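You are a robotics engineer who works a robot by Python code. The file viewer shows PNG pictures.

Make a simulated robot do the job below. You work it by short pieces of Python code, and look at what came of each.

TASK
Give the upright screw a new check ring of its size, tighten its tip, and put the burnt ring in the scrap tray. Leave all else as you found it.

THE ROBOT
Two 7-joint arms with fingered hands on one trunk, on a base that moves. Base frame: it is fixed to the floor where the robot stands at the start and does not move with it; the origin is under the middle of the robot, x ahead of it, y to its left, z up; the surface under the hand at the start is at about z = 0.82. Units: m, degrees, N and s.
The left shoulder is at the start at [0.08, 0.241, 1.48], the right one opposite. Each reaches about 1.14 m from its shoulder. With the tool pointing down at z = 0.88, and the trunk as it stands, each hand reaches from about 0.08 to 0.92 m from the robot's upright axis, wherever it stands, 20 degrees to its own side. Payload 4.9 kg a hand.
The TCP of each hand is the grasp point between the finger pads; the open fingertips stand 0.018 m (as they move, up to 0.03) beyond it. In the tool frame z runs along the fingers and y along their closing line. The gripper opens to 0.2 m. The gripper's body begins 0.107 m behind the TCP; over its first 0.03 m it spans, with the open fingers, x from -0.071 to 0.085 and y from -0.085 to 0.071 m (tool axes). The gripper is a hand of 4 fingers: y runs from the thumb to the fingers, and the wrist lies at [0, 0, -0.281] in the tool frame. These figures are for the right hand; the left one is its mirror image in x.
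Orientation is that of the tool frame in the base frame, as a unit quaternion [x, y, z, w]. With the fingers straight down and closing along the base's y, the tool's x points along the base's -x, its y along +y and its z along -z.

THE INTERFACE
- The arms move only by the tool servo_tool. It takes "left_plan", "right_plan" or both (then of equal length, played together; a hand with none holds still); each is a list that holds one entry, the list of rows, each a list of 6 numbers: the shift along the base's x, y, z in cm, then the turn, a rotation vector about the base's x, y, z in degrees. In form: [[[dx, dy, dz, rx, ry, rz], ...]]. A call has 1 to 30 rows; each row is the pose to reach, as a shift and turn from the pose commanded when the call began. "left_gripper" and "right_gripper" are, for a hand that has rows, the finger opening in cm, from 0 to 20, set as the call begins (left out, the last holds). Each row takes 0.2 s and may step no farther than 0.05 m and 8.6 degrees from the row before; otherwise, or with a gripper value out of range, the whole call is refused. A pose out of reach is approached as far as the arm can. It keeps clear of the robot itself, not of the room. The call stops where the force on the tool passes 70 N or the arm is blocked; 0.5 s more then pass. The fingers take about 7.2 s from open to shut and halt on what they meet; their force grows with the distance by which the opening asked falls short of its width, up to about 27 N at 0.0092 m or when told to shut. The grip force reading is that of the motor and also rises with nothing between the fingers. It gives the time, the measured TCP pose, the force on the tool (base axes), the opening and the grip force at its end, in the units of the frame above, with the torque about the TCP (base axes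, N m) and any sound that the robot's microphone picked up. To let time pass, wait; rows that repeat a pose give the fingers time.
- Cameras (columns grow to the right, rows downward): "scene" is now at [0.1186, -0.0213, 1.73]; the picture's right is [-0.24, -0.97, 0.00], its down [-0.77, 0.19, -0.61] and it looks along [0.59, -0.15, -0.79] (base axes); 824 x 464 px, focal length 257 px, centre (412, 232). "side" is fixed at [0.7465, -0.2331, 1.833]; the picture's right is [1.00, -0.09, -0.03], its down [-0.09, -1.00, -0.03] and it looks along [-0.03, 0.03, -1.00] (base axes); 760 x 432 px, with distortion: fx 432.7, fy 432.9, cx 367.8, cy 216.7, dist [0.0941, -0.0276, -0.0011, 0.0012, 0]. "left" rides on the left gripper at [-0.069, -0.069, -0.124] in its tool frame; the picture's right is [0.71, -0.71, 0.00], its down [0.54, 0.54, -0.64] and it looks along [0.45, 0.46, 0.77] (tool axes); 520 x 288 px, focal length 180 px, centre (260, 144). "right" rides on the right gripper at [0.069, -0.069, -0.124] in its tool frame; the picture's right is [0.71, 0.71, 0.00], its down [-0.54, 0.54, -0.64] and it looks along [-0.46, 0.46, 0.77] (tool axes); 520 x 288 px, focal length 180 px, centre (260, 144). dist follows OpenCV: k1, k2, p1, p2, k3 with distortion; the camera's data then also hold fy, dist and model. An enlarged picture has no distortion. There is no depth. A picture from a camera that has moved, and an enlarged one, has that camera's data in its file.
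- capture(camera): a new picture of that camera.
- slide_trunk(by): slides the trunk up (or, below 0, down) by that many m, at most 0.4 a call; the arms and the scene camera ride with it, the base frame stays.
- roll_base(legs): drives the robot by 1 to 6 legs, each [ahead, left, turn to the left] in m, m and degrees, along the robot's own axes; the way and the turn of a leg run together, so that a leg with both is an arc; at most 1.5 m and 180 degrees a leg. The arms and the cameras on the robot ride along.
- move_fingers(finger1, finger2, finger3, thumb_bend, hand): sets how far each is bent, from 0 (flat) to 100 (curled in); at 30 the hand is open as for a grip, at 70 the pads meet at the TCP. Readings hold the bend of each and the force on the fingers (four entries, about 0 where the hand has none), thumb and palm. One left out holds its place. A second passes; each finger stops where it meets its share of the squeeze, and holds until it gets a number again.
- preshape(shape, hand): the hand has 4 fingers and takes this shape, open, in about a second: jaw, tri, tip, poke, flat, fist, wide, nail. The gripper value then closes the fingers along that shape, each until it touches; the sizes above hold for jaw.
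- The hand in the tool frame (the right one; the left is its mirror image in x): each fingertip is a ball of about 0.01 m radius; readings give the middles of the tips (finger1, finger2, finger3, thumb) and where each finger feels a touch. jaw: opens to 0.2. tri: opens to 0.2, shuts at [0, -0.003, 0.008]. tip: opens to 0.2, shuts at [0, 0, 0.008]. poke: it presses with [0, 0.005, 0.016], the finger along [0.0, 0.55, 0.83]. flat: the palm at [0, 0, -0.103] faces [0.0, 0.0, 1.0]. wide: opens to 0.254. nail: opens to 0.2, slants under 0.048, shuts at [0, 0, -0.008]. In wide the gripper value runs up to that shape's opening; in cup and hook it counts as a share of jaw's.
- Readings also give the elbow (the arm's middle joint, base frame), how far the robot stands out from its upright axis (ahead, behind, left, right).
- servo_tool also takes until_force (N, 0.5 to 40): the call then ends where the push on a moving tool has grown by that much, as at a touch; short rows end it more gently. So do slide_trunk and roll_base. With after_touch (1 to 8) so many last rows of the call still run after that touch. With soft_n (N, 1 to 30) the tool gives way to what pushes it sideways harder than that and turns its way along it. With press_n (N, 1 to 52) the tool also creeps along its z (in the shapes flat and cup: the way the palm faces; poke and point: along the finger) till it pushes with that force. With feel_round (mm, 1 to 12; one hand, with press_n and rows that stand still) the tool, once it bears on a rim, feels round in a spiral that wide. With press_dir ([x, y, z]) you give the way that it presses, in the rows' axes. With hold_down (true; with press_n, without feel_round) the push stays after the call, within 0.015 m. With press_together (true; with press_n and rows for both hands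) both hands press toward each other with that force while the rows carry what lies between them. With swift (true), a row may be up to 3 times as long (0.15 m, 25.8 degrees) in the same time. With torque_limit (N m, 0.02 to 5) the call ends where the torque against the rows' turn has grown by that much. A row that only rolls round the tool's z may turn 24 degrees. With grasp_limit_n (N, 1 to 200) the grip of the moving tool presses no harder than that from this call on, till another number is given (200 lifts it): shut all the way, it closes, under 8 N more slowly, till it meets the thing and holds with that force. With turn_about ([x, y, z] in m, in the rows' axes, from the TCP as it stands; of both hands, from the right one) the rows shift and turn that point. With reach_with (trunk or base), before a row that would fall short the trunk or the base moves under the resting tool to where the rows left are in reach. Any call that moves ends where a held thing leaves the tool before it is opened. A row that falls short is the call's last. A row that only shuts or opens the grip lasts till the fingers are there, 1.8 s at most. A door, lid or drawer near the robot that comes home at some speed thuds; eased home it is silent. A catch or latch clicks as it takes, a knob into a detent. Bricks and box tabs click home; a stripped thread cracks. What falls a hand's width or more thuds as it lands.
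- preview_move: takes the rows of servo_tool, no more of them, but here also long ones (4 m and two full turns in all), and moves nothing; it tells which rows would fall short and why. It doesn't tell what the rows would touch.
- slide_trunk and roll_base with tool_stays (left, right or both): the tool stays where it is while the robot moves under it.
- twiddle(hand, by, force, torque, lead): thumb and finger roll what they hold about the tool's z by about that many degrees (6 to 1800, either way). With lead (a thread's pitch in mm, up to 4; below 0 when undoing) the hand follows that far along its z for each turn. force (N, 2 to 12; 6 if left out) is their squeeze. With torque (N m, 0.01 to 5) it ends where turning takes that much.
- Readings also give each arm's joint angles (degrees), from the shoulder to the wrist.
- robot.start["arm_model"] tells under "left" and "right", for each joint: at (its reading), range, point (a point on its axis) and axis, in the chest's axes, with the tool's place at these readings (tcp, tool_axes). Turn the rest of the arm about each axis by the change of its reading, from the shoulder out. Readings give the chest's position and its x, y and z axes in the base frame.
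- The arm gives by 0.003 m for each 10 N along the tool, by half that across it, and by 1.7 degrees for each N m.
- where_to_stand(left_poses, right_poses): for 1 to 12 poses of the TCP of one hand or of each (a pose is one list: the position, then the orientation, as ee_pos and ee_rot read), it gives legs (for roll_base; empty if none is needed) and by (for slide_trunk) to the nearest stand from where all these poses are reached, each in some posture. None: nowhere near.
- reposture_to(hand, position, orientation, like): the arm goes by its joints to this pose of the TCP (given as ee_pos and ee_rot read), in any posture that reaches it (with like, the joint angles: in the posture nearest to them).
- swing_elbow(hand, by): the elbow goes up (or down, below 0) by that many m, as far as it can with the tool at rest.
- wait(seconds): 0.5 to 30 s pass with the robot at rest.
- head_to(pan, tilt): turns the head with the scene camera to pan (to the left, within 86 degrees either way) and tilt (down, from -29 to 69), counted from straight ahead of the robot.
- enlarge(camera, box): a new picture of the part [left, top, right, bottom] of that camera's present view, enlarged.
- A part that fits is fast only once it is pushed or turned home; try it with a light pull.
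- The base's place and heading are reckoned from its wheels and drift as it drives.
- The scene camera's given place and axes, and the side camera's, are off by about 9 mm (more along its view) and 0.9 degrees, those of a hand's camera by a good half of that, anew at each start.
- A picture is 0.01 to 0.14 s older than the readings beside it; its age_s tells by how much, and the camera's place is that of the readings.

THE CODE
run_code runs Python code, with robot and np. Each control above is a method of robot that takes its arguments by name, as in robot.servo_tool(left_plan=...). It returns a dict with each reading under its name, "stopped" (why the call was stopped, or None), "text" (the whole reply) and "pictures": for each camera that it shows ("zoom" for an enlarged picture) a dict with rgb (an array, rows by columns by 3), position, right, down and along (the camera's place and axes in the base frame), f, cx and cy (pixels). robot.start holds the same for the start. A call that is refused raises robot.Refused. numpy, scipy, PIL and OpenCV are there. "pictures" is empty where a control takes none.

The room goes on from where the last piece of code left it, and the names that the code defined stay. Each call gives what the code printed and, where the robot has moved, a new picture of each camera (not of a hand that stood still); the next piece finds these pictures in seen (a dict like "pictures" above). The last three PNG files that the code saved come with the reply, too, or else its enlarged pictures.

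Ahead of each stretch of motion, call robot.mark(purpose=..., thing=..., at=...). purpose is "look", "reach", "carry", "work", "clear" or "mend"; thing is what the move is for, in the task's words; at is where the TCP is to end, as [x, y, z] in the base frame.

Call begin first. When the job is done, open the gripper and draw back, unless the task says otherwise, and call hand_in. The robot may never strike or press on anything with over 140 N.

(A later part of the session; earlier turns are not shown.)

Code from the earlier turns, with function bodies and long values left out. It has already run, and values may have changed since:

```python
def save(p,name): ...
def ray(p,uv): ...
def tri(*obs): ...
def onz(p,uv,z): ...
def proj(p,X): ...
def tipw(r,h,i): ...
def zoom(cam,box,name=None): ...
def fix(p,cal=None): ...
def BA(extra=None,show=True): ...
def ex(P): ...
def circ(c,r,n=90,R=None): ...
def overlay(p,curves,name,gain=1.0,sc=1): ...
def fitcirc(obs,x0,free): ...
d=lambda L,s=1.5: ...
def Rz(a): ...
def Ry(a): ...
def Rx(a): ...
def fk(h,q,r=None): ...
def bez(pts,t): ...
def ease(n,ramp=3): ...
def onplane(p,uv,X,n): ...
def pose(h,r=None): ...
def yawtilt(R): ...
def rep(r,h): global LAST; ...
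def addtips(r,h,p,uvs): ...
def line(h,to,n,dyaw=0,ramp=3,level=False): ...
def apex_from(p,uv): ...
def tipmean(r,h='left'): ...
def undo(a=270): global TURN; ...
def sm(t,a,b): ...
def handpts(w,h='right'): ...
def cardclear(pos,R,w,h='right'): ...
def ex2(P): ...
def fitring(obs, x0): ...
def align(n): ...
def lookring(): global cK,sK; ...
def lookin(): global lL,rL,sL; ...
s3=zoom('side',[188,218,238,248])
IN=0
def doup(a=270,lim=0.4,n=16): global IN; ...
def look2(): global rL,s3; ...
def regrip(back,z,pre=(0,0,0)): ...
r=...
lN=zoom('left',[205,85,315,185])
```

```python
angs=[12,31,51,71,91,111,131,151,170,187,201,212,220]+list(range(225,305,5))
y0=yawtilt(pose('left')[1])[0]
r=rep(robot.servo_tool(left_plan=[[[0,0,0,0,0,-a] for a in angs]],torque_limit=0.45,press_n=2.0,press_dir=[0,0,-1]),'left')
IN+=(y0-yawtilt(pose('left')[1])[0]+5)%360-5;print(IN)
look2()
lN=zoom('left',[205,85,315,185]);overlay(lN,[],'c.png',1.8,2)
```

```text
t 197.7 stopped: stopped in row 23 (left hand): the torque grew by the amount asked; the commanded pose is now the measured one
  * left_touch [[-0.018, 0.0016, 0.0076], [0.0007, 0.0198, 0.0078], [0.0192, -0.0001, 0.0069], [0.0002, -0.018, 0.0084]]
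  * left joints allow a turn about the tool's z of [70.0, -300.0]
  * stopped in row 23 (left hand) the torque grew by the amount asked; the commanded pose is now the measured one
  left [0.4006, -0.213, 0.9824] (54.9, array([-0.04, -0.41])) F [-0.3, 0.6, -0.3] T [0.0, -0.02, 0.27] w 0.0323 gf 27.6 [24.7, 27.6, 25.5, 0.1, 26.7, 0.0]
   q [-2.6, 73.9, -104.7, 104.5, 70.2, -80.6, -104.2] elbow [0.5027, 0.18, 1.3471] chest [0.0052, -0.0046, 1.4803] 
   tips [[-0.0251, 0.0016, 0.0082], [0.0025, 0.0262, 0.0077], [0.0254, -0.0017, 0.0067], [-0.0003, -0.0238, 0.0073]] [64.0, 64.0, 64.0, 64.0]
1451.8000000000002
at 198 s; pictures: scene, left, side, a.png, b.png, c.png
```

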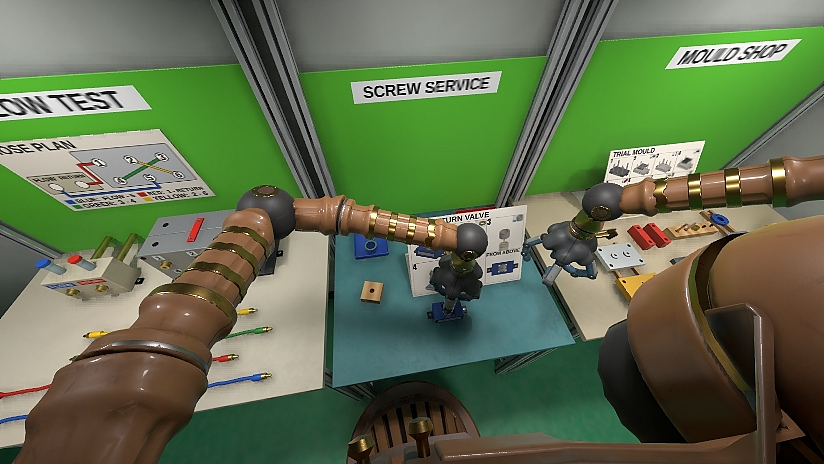

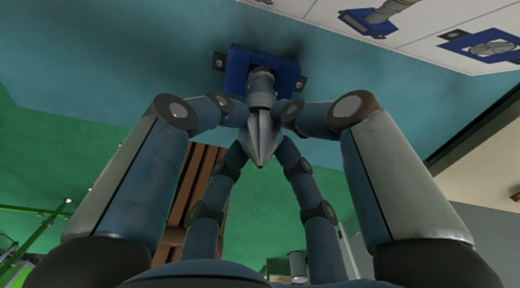

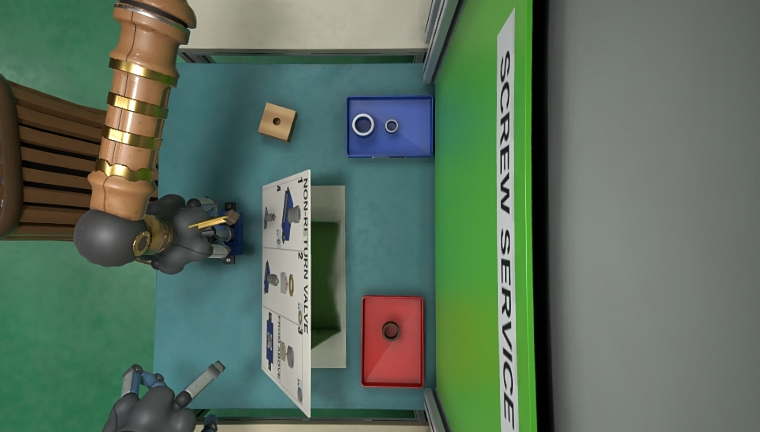

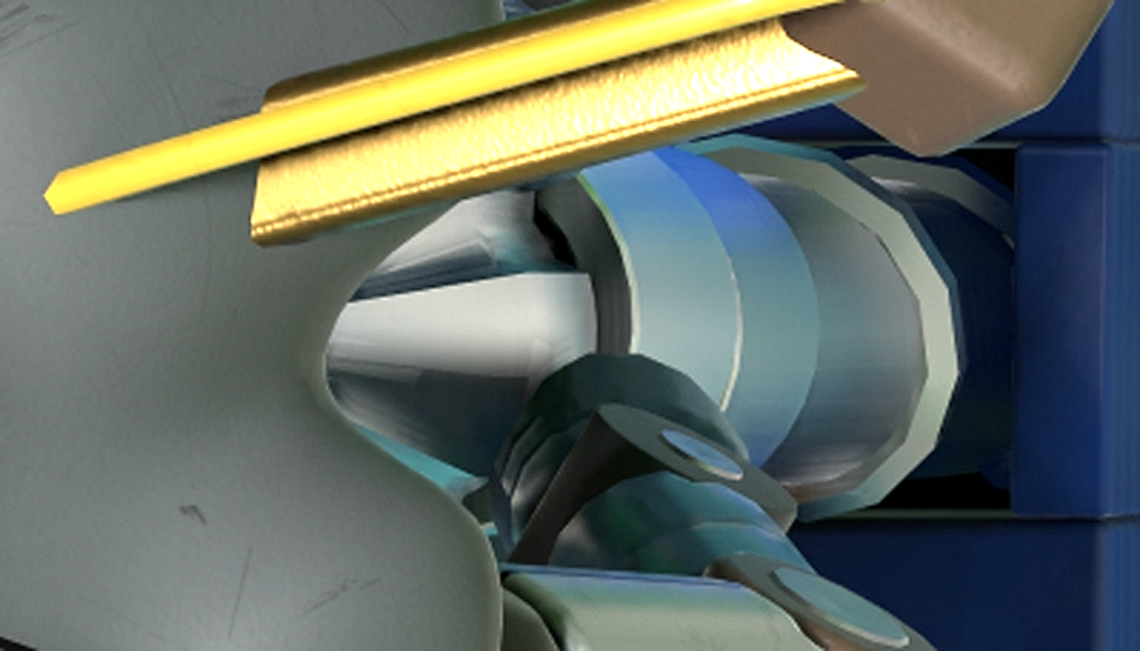

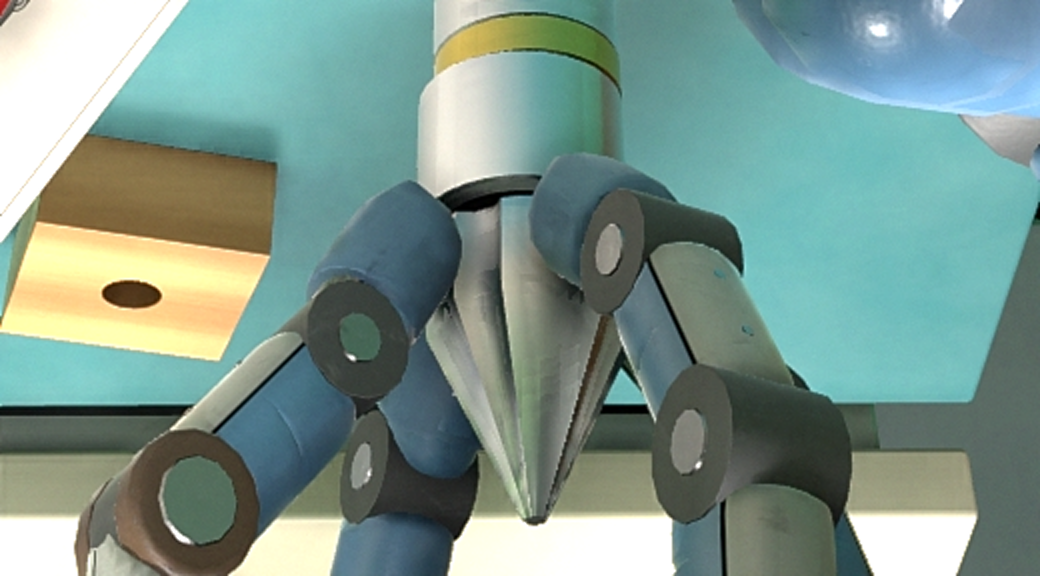

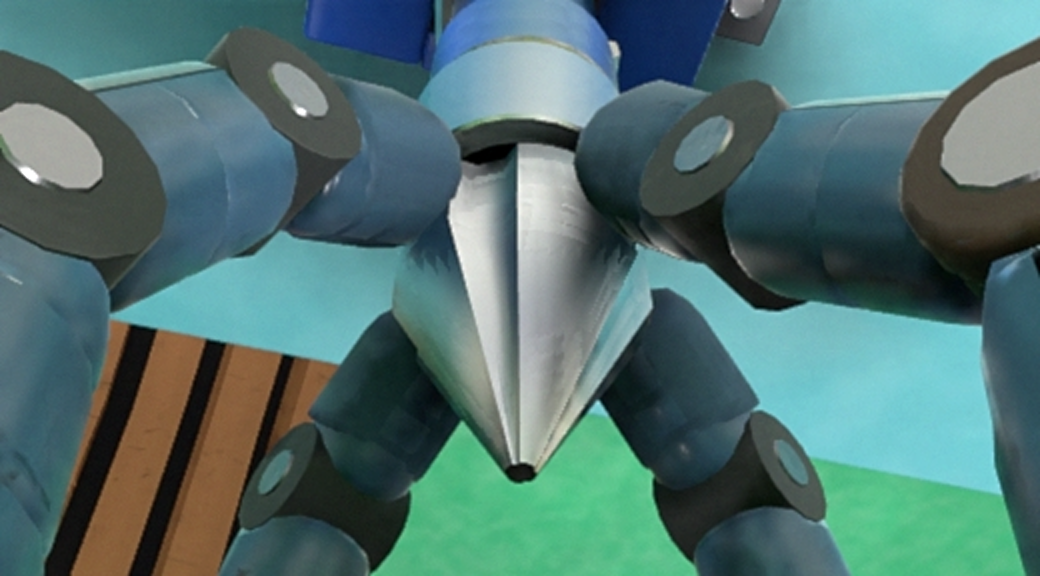

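```python
r=rep(robot.servo_tool(left_plan=[[[0,0,0,0,0,-a] for a in range(2,28,2)]],torque_limit=0.55),'left')
print(r['text'][-300:])
look2()
lN=zoom('left',[205,85,315,185]);overlay(lN,[],'c.png',1.8,2)
```

```text
t 200.6 stopped: stopped in row 7 (left hand): the torque grew by the amount asked; the commanded pose is now the measured one
  * left_touch [[-0.0185, -0.0012, 0.0073], [-0.0001, 0.019, 0.0085], [0.0182, 0.0056, 0.0066], [-0.0002, -0.0167, 0.0067]]
  * left joints allow a turn about the tool's z of [60.0, -310.0]
  * stopped in row 7 (left hand) the torque grew by the amount asked; the commanded pose is now the measured one
  left [0.4003, -0.2135, 0.9822] (45.8, array([-0.08, -0.41])) F [-2.8, -0.9, 0.0] T [0.02, 0.0, 0.76] w 0.0325 gf 27.3 [24.7, 24.0, 21.4, 0.0, 24.4, 0.1]
   q [-3.0, 74.6, -105.2, 104.3, 70.7, -80.0, -113.0] elbow [0.5056, 0.1768, 1.3522] chest [0.0051, -0.0046, 1.4803] 
   tips [[-0.0243, -0.0007, 0.0069], [-0.0009, 0.0253, 0.0082], [0.0252, 0.0056, 0.0076], [0.0002, -0.0234, 0.007]] [65.0, 64.0, 64.0, 64.0]
.0]
stands out: [0.592, 0.3, 0.319, 0.763]
chest position: [0.0051, -0.0046, 1.4803]
chest axes: [[1.0, 0.0, -0.0031], [0.0, 1.0, 0.003], [0.0031, -0.003, 1.0]]
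head pan, tilt: [-13.9, 52.0]
stopped in row 7 (left hand): the torque grew by the amount asked; the commanded pose is now the measured one
at 201 s; pictures: scene, left, side, a.png, b.png, c.png
```

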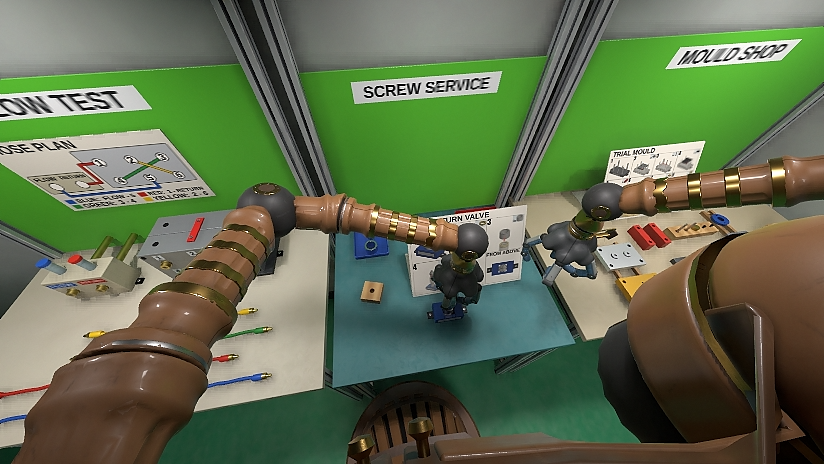

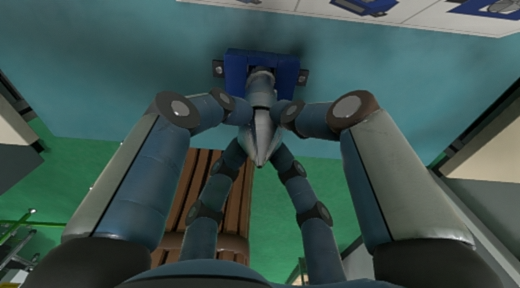

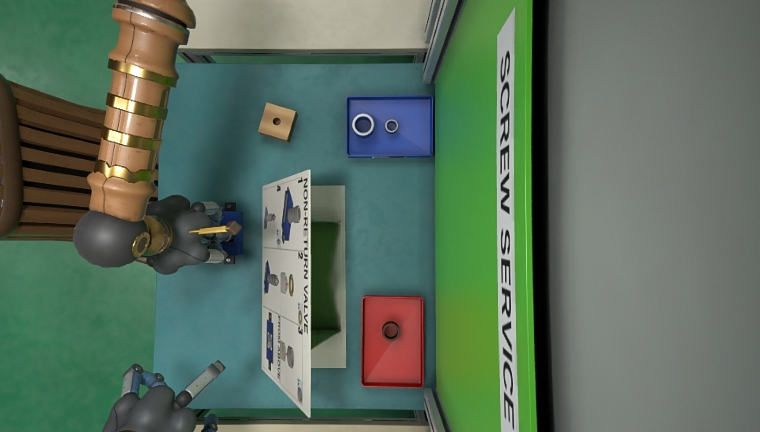

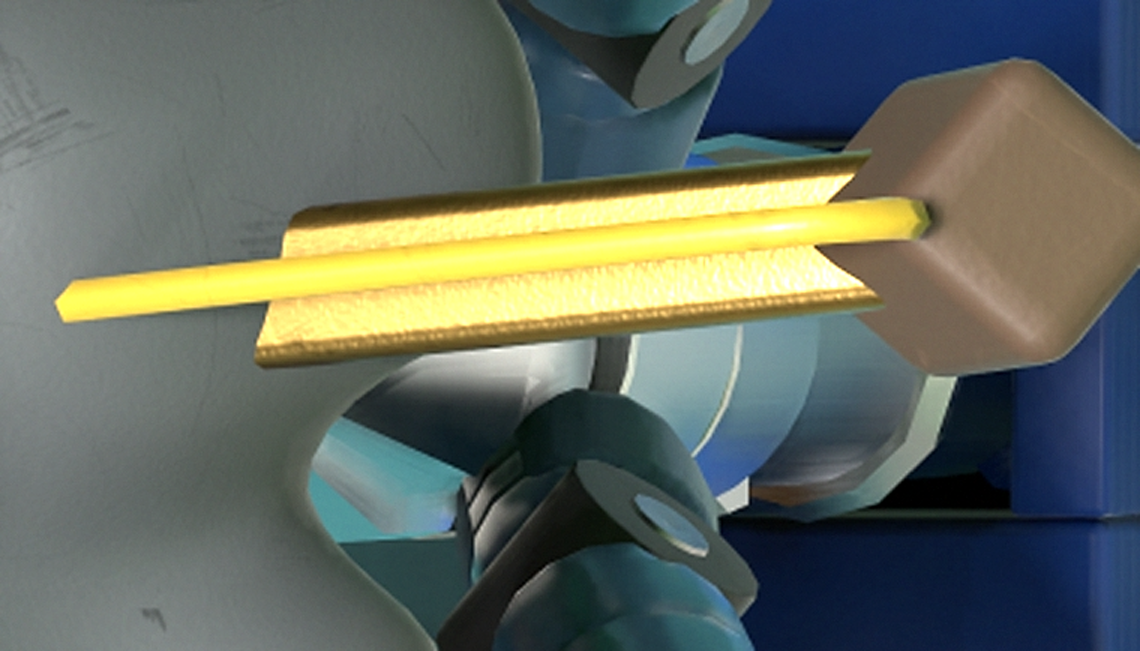

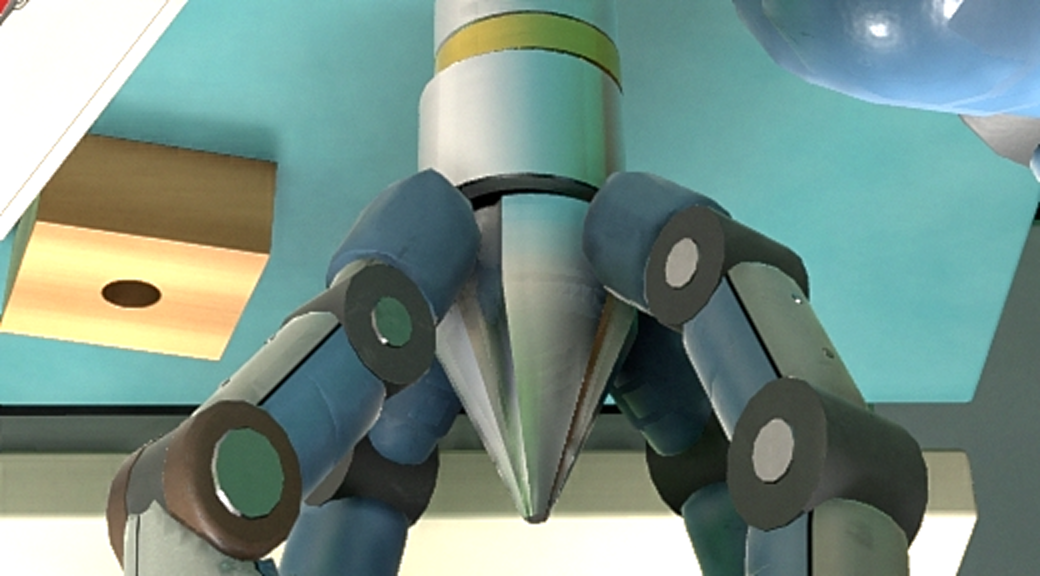

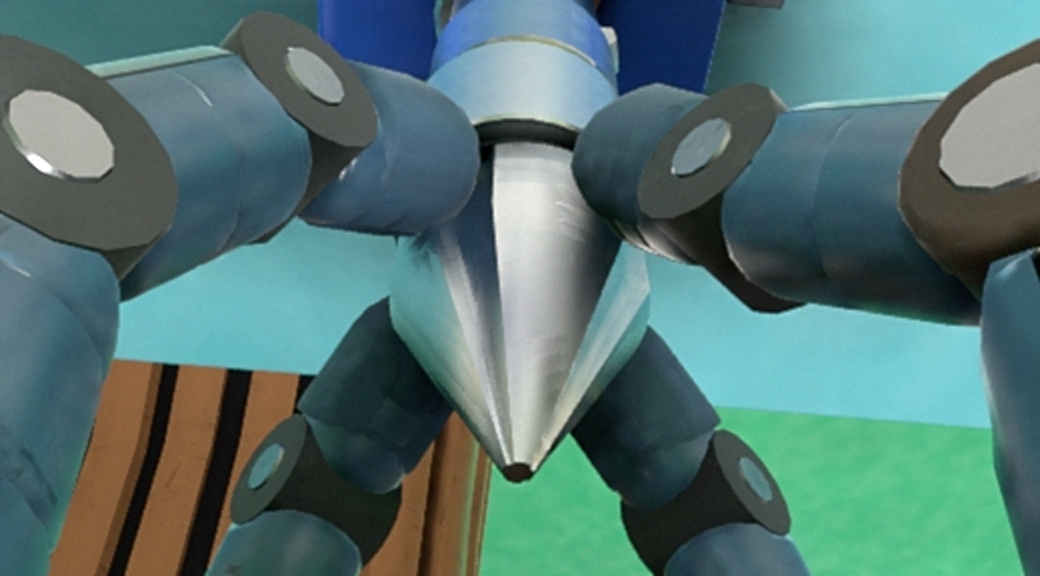

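```python
pl,Rl=pose('left');gl=np.array([0.39,0.0,1.09]);n=18;L=[[0,0,0,0,0,0]]
for i in range(1,n+1):
    lp=pl+(gl-pl)*sm(i,7,18);lp[2]=pl[2]+(gl[2]-pl[2])*sm(i,0,10);L.append([*map(float,(lp-pl)*100),0,0,0])
pv=robot.preview_move(left_plan=[L]);print(pv['text'])
if 'every row is in reach' in pv['text']:
    robot.mark(purpose='clear',thing='tip of the screw',at=[float(v) for v in gl])
    r=rep(robot.servo_tool(left_plan=[L],left_gripper=7.5),'left')
    r=rep(robot.preshape(shape='jaw',hand='right'),'both')
look2()
sZ=zoom('side',[150,70,460,420],'c.png')
```

```text
every row is in reach
left fingertips at the last pose, as now bent (base frame): [[0.409, 0.016, 1.083], [0.373, 0.018, 1.082], [0.37, -0.014, 1.083], [0.408, -0.018, 1.083]]
t 205.9 stopped: None
  * left joints allow a turn about the tool's z of [60.0, -300.0]
  left [0.3913, 0.0006, 1.09] (44.4, array([-0.13, -0.3 ])) F [0.9, -0.9, -0.3] T [0.02, 0.03, 0.0] w 0.0753 gf 0.1 [0.1, 0.1, 0.1, 0.1, 0.0, 0.0]
   q [25.7, 83.7, -104.4, 135.4, 75.0, -84.9, -114.4] elbow [0.4982, 0.3946, 1.4229] chest [0.0051, -0.0042, 1.4817] 
   tips [[-0.0476, 0.0001, 0.0083], [-0.0003, 0.0467, 0.0083], [0.0464, -0.0005, 0.0079], [-0.0001, -0.0468, 0.0076]] [55.0, 55.0, 55.0, 55.0]
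t 206.8 stopped: None
  left [0.3911, 0.0006, 1.0901] (44.4, array([-0.23, -0.34])) F [0.7, 0.1, 0.1] T [0.01, 0.01, -0.01] w 0.0753 gf 0.1 [0.0, 0.0, 0.0, 0.1, 0.0, 0.0]
   q [25.7, 83.7, -104.4, 135.3, 75.0, -85.0, -114.4] elbow [0.4935, 0.3976, 1.4248] chest [0.0051, -0.0041, 1.4817] 
   tips [[-0.0476, 0.0001, 0.0083], [-0.0003, 0.0467, 0.0083], [0.0464, -0.0005, 0.0079], [-0.0001, -0.0468, 0.0076]] [55.0, 55.0, 55.0, 55.0]
  right [0.3836, -0.5052, 1.0484] (40.9, array([0.07, 0.15])) F [0.1, 0.2, 0.7] T [-0.01, 0.0, 0.0] w 0.1882 gf 0.0 [0.0, 0.1, 0.1, 0.1, 0.0, 0.1]
   q [89.1, 109.2, -127.8, 132.1, 78.6, -49.6, -90.1] elbow [0.1191, -0.6711, 1.607] chest [0.0051, -0.0041, 1.4817] 
   tips [[0.1039, 0.0003, 0.0091], [0.0001, 0.1038, 0.0082], [-0.1089, 0.0001, 0.0084], [-0.0008, -0.109, 0.0092]] [32.0, 32.0, 30.0, 32.0]
at 207 s; pictures: scene, right, left, side, a.png, b.png, c.png
```

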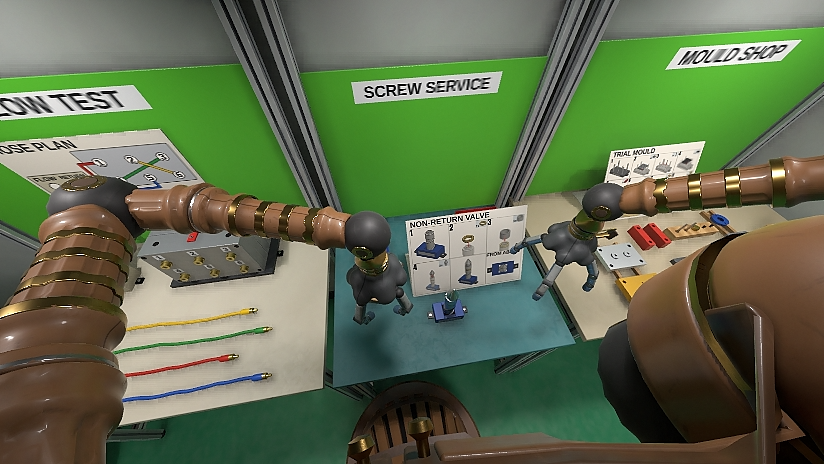

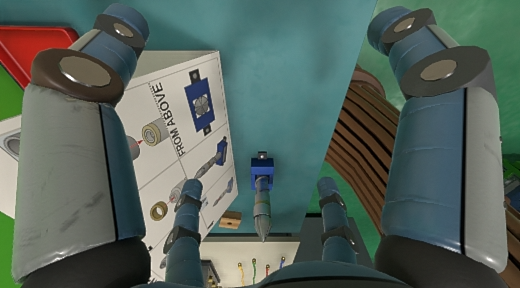

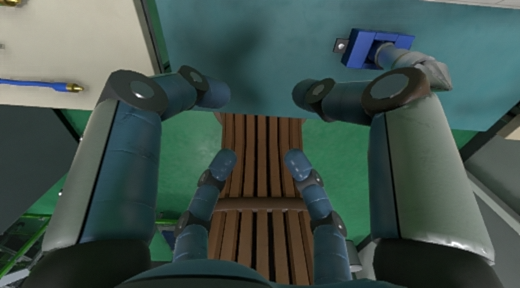

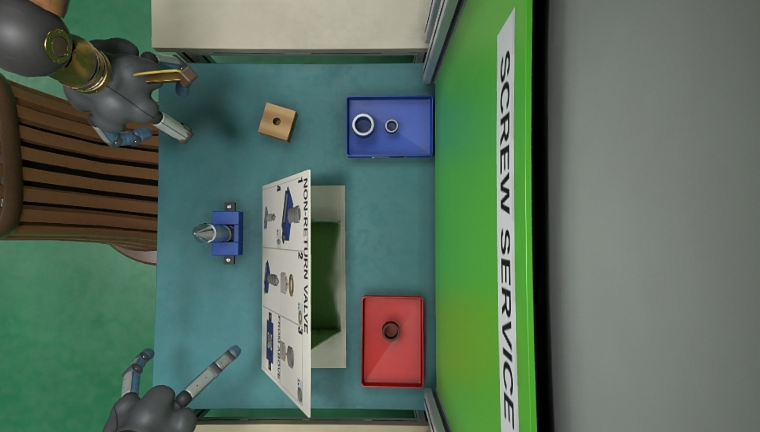

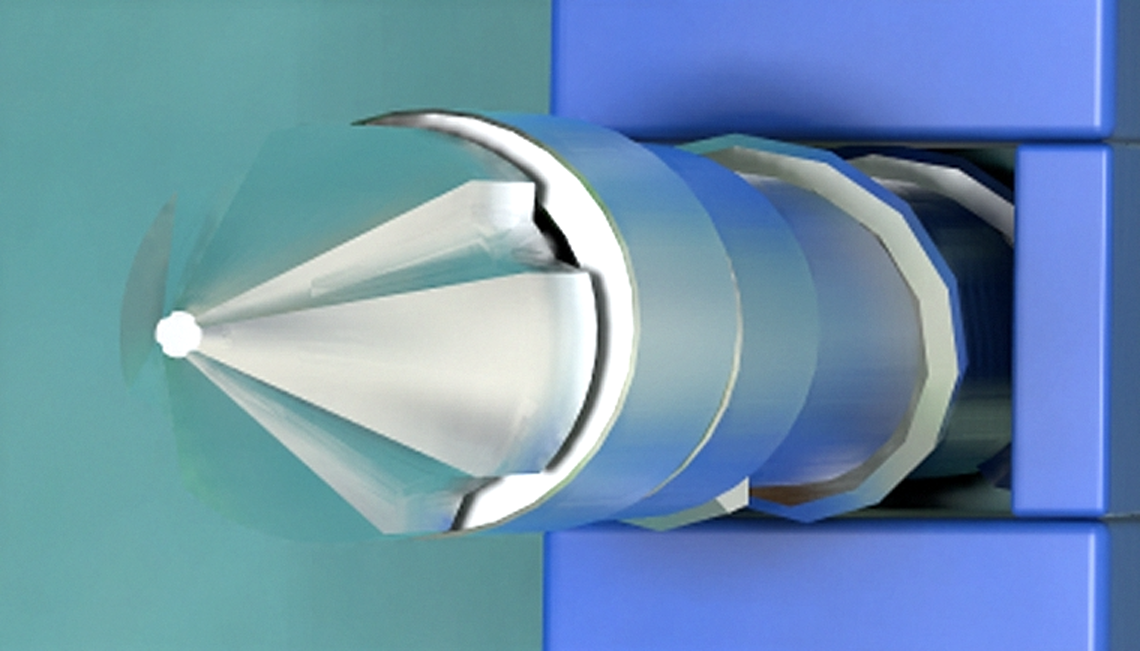

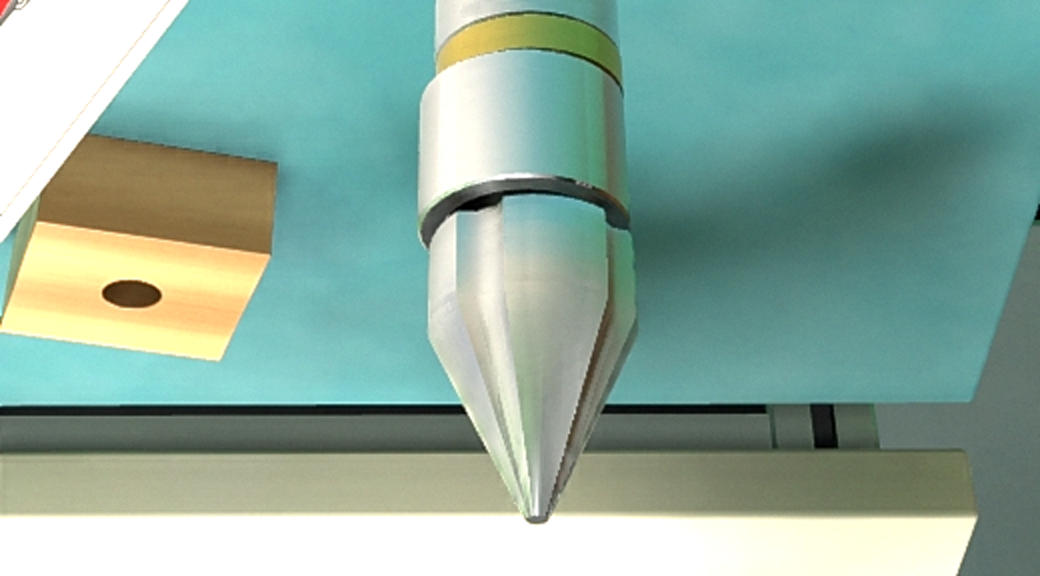

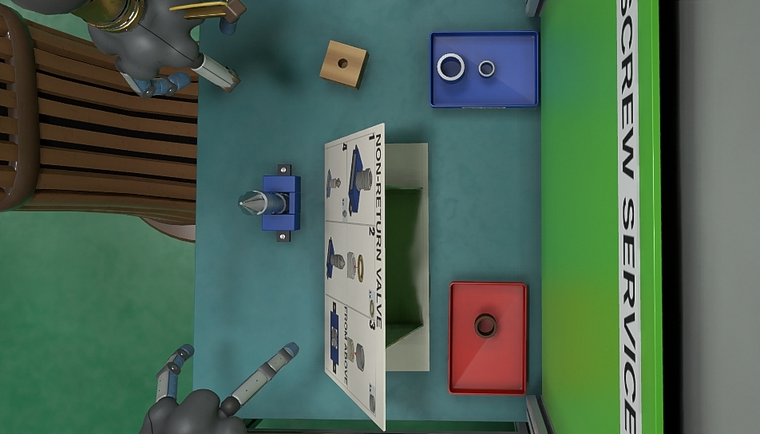

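```python
a=zoom('right',[0,10,120,110]);overlay(a,[],'a.png',1.8,2)
b=zoom('side',[330,80,450,175],'b.png')
c=zoom('scene',[415,275,485,330],'c.png')
```

```text
at 207 s; pictures: a.png, b.png, c.png
```

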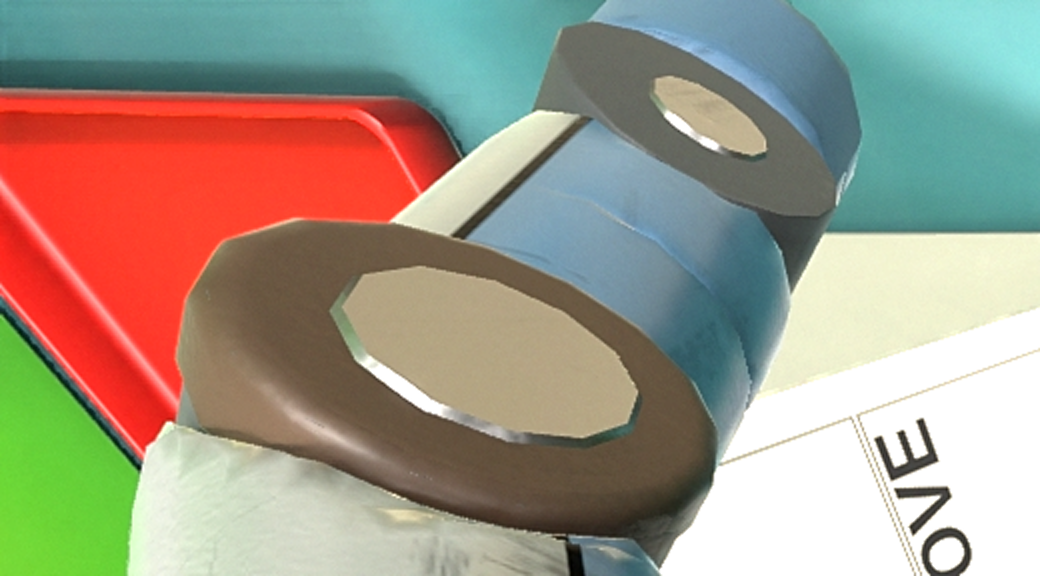

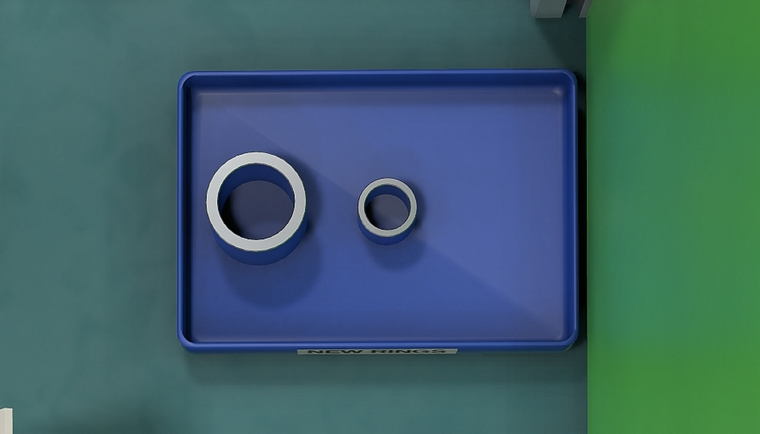

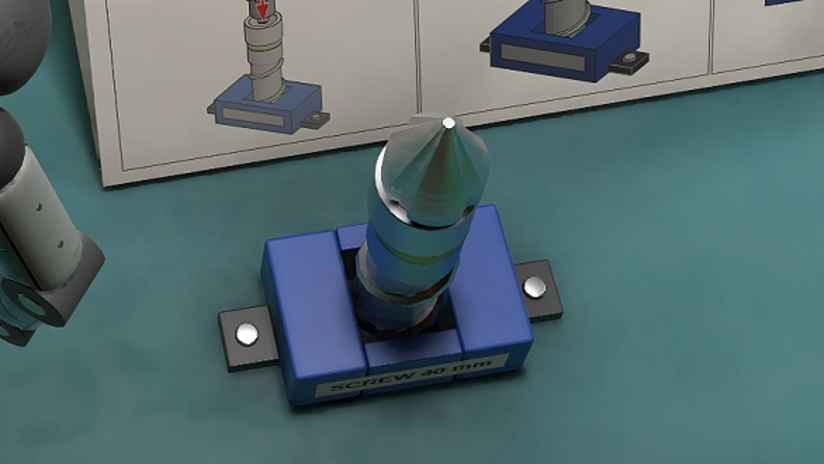

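Request:
hand_in()

```text
Handed in.
```

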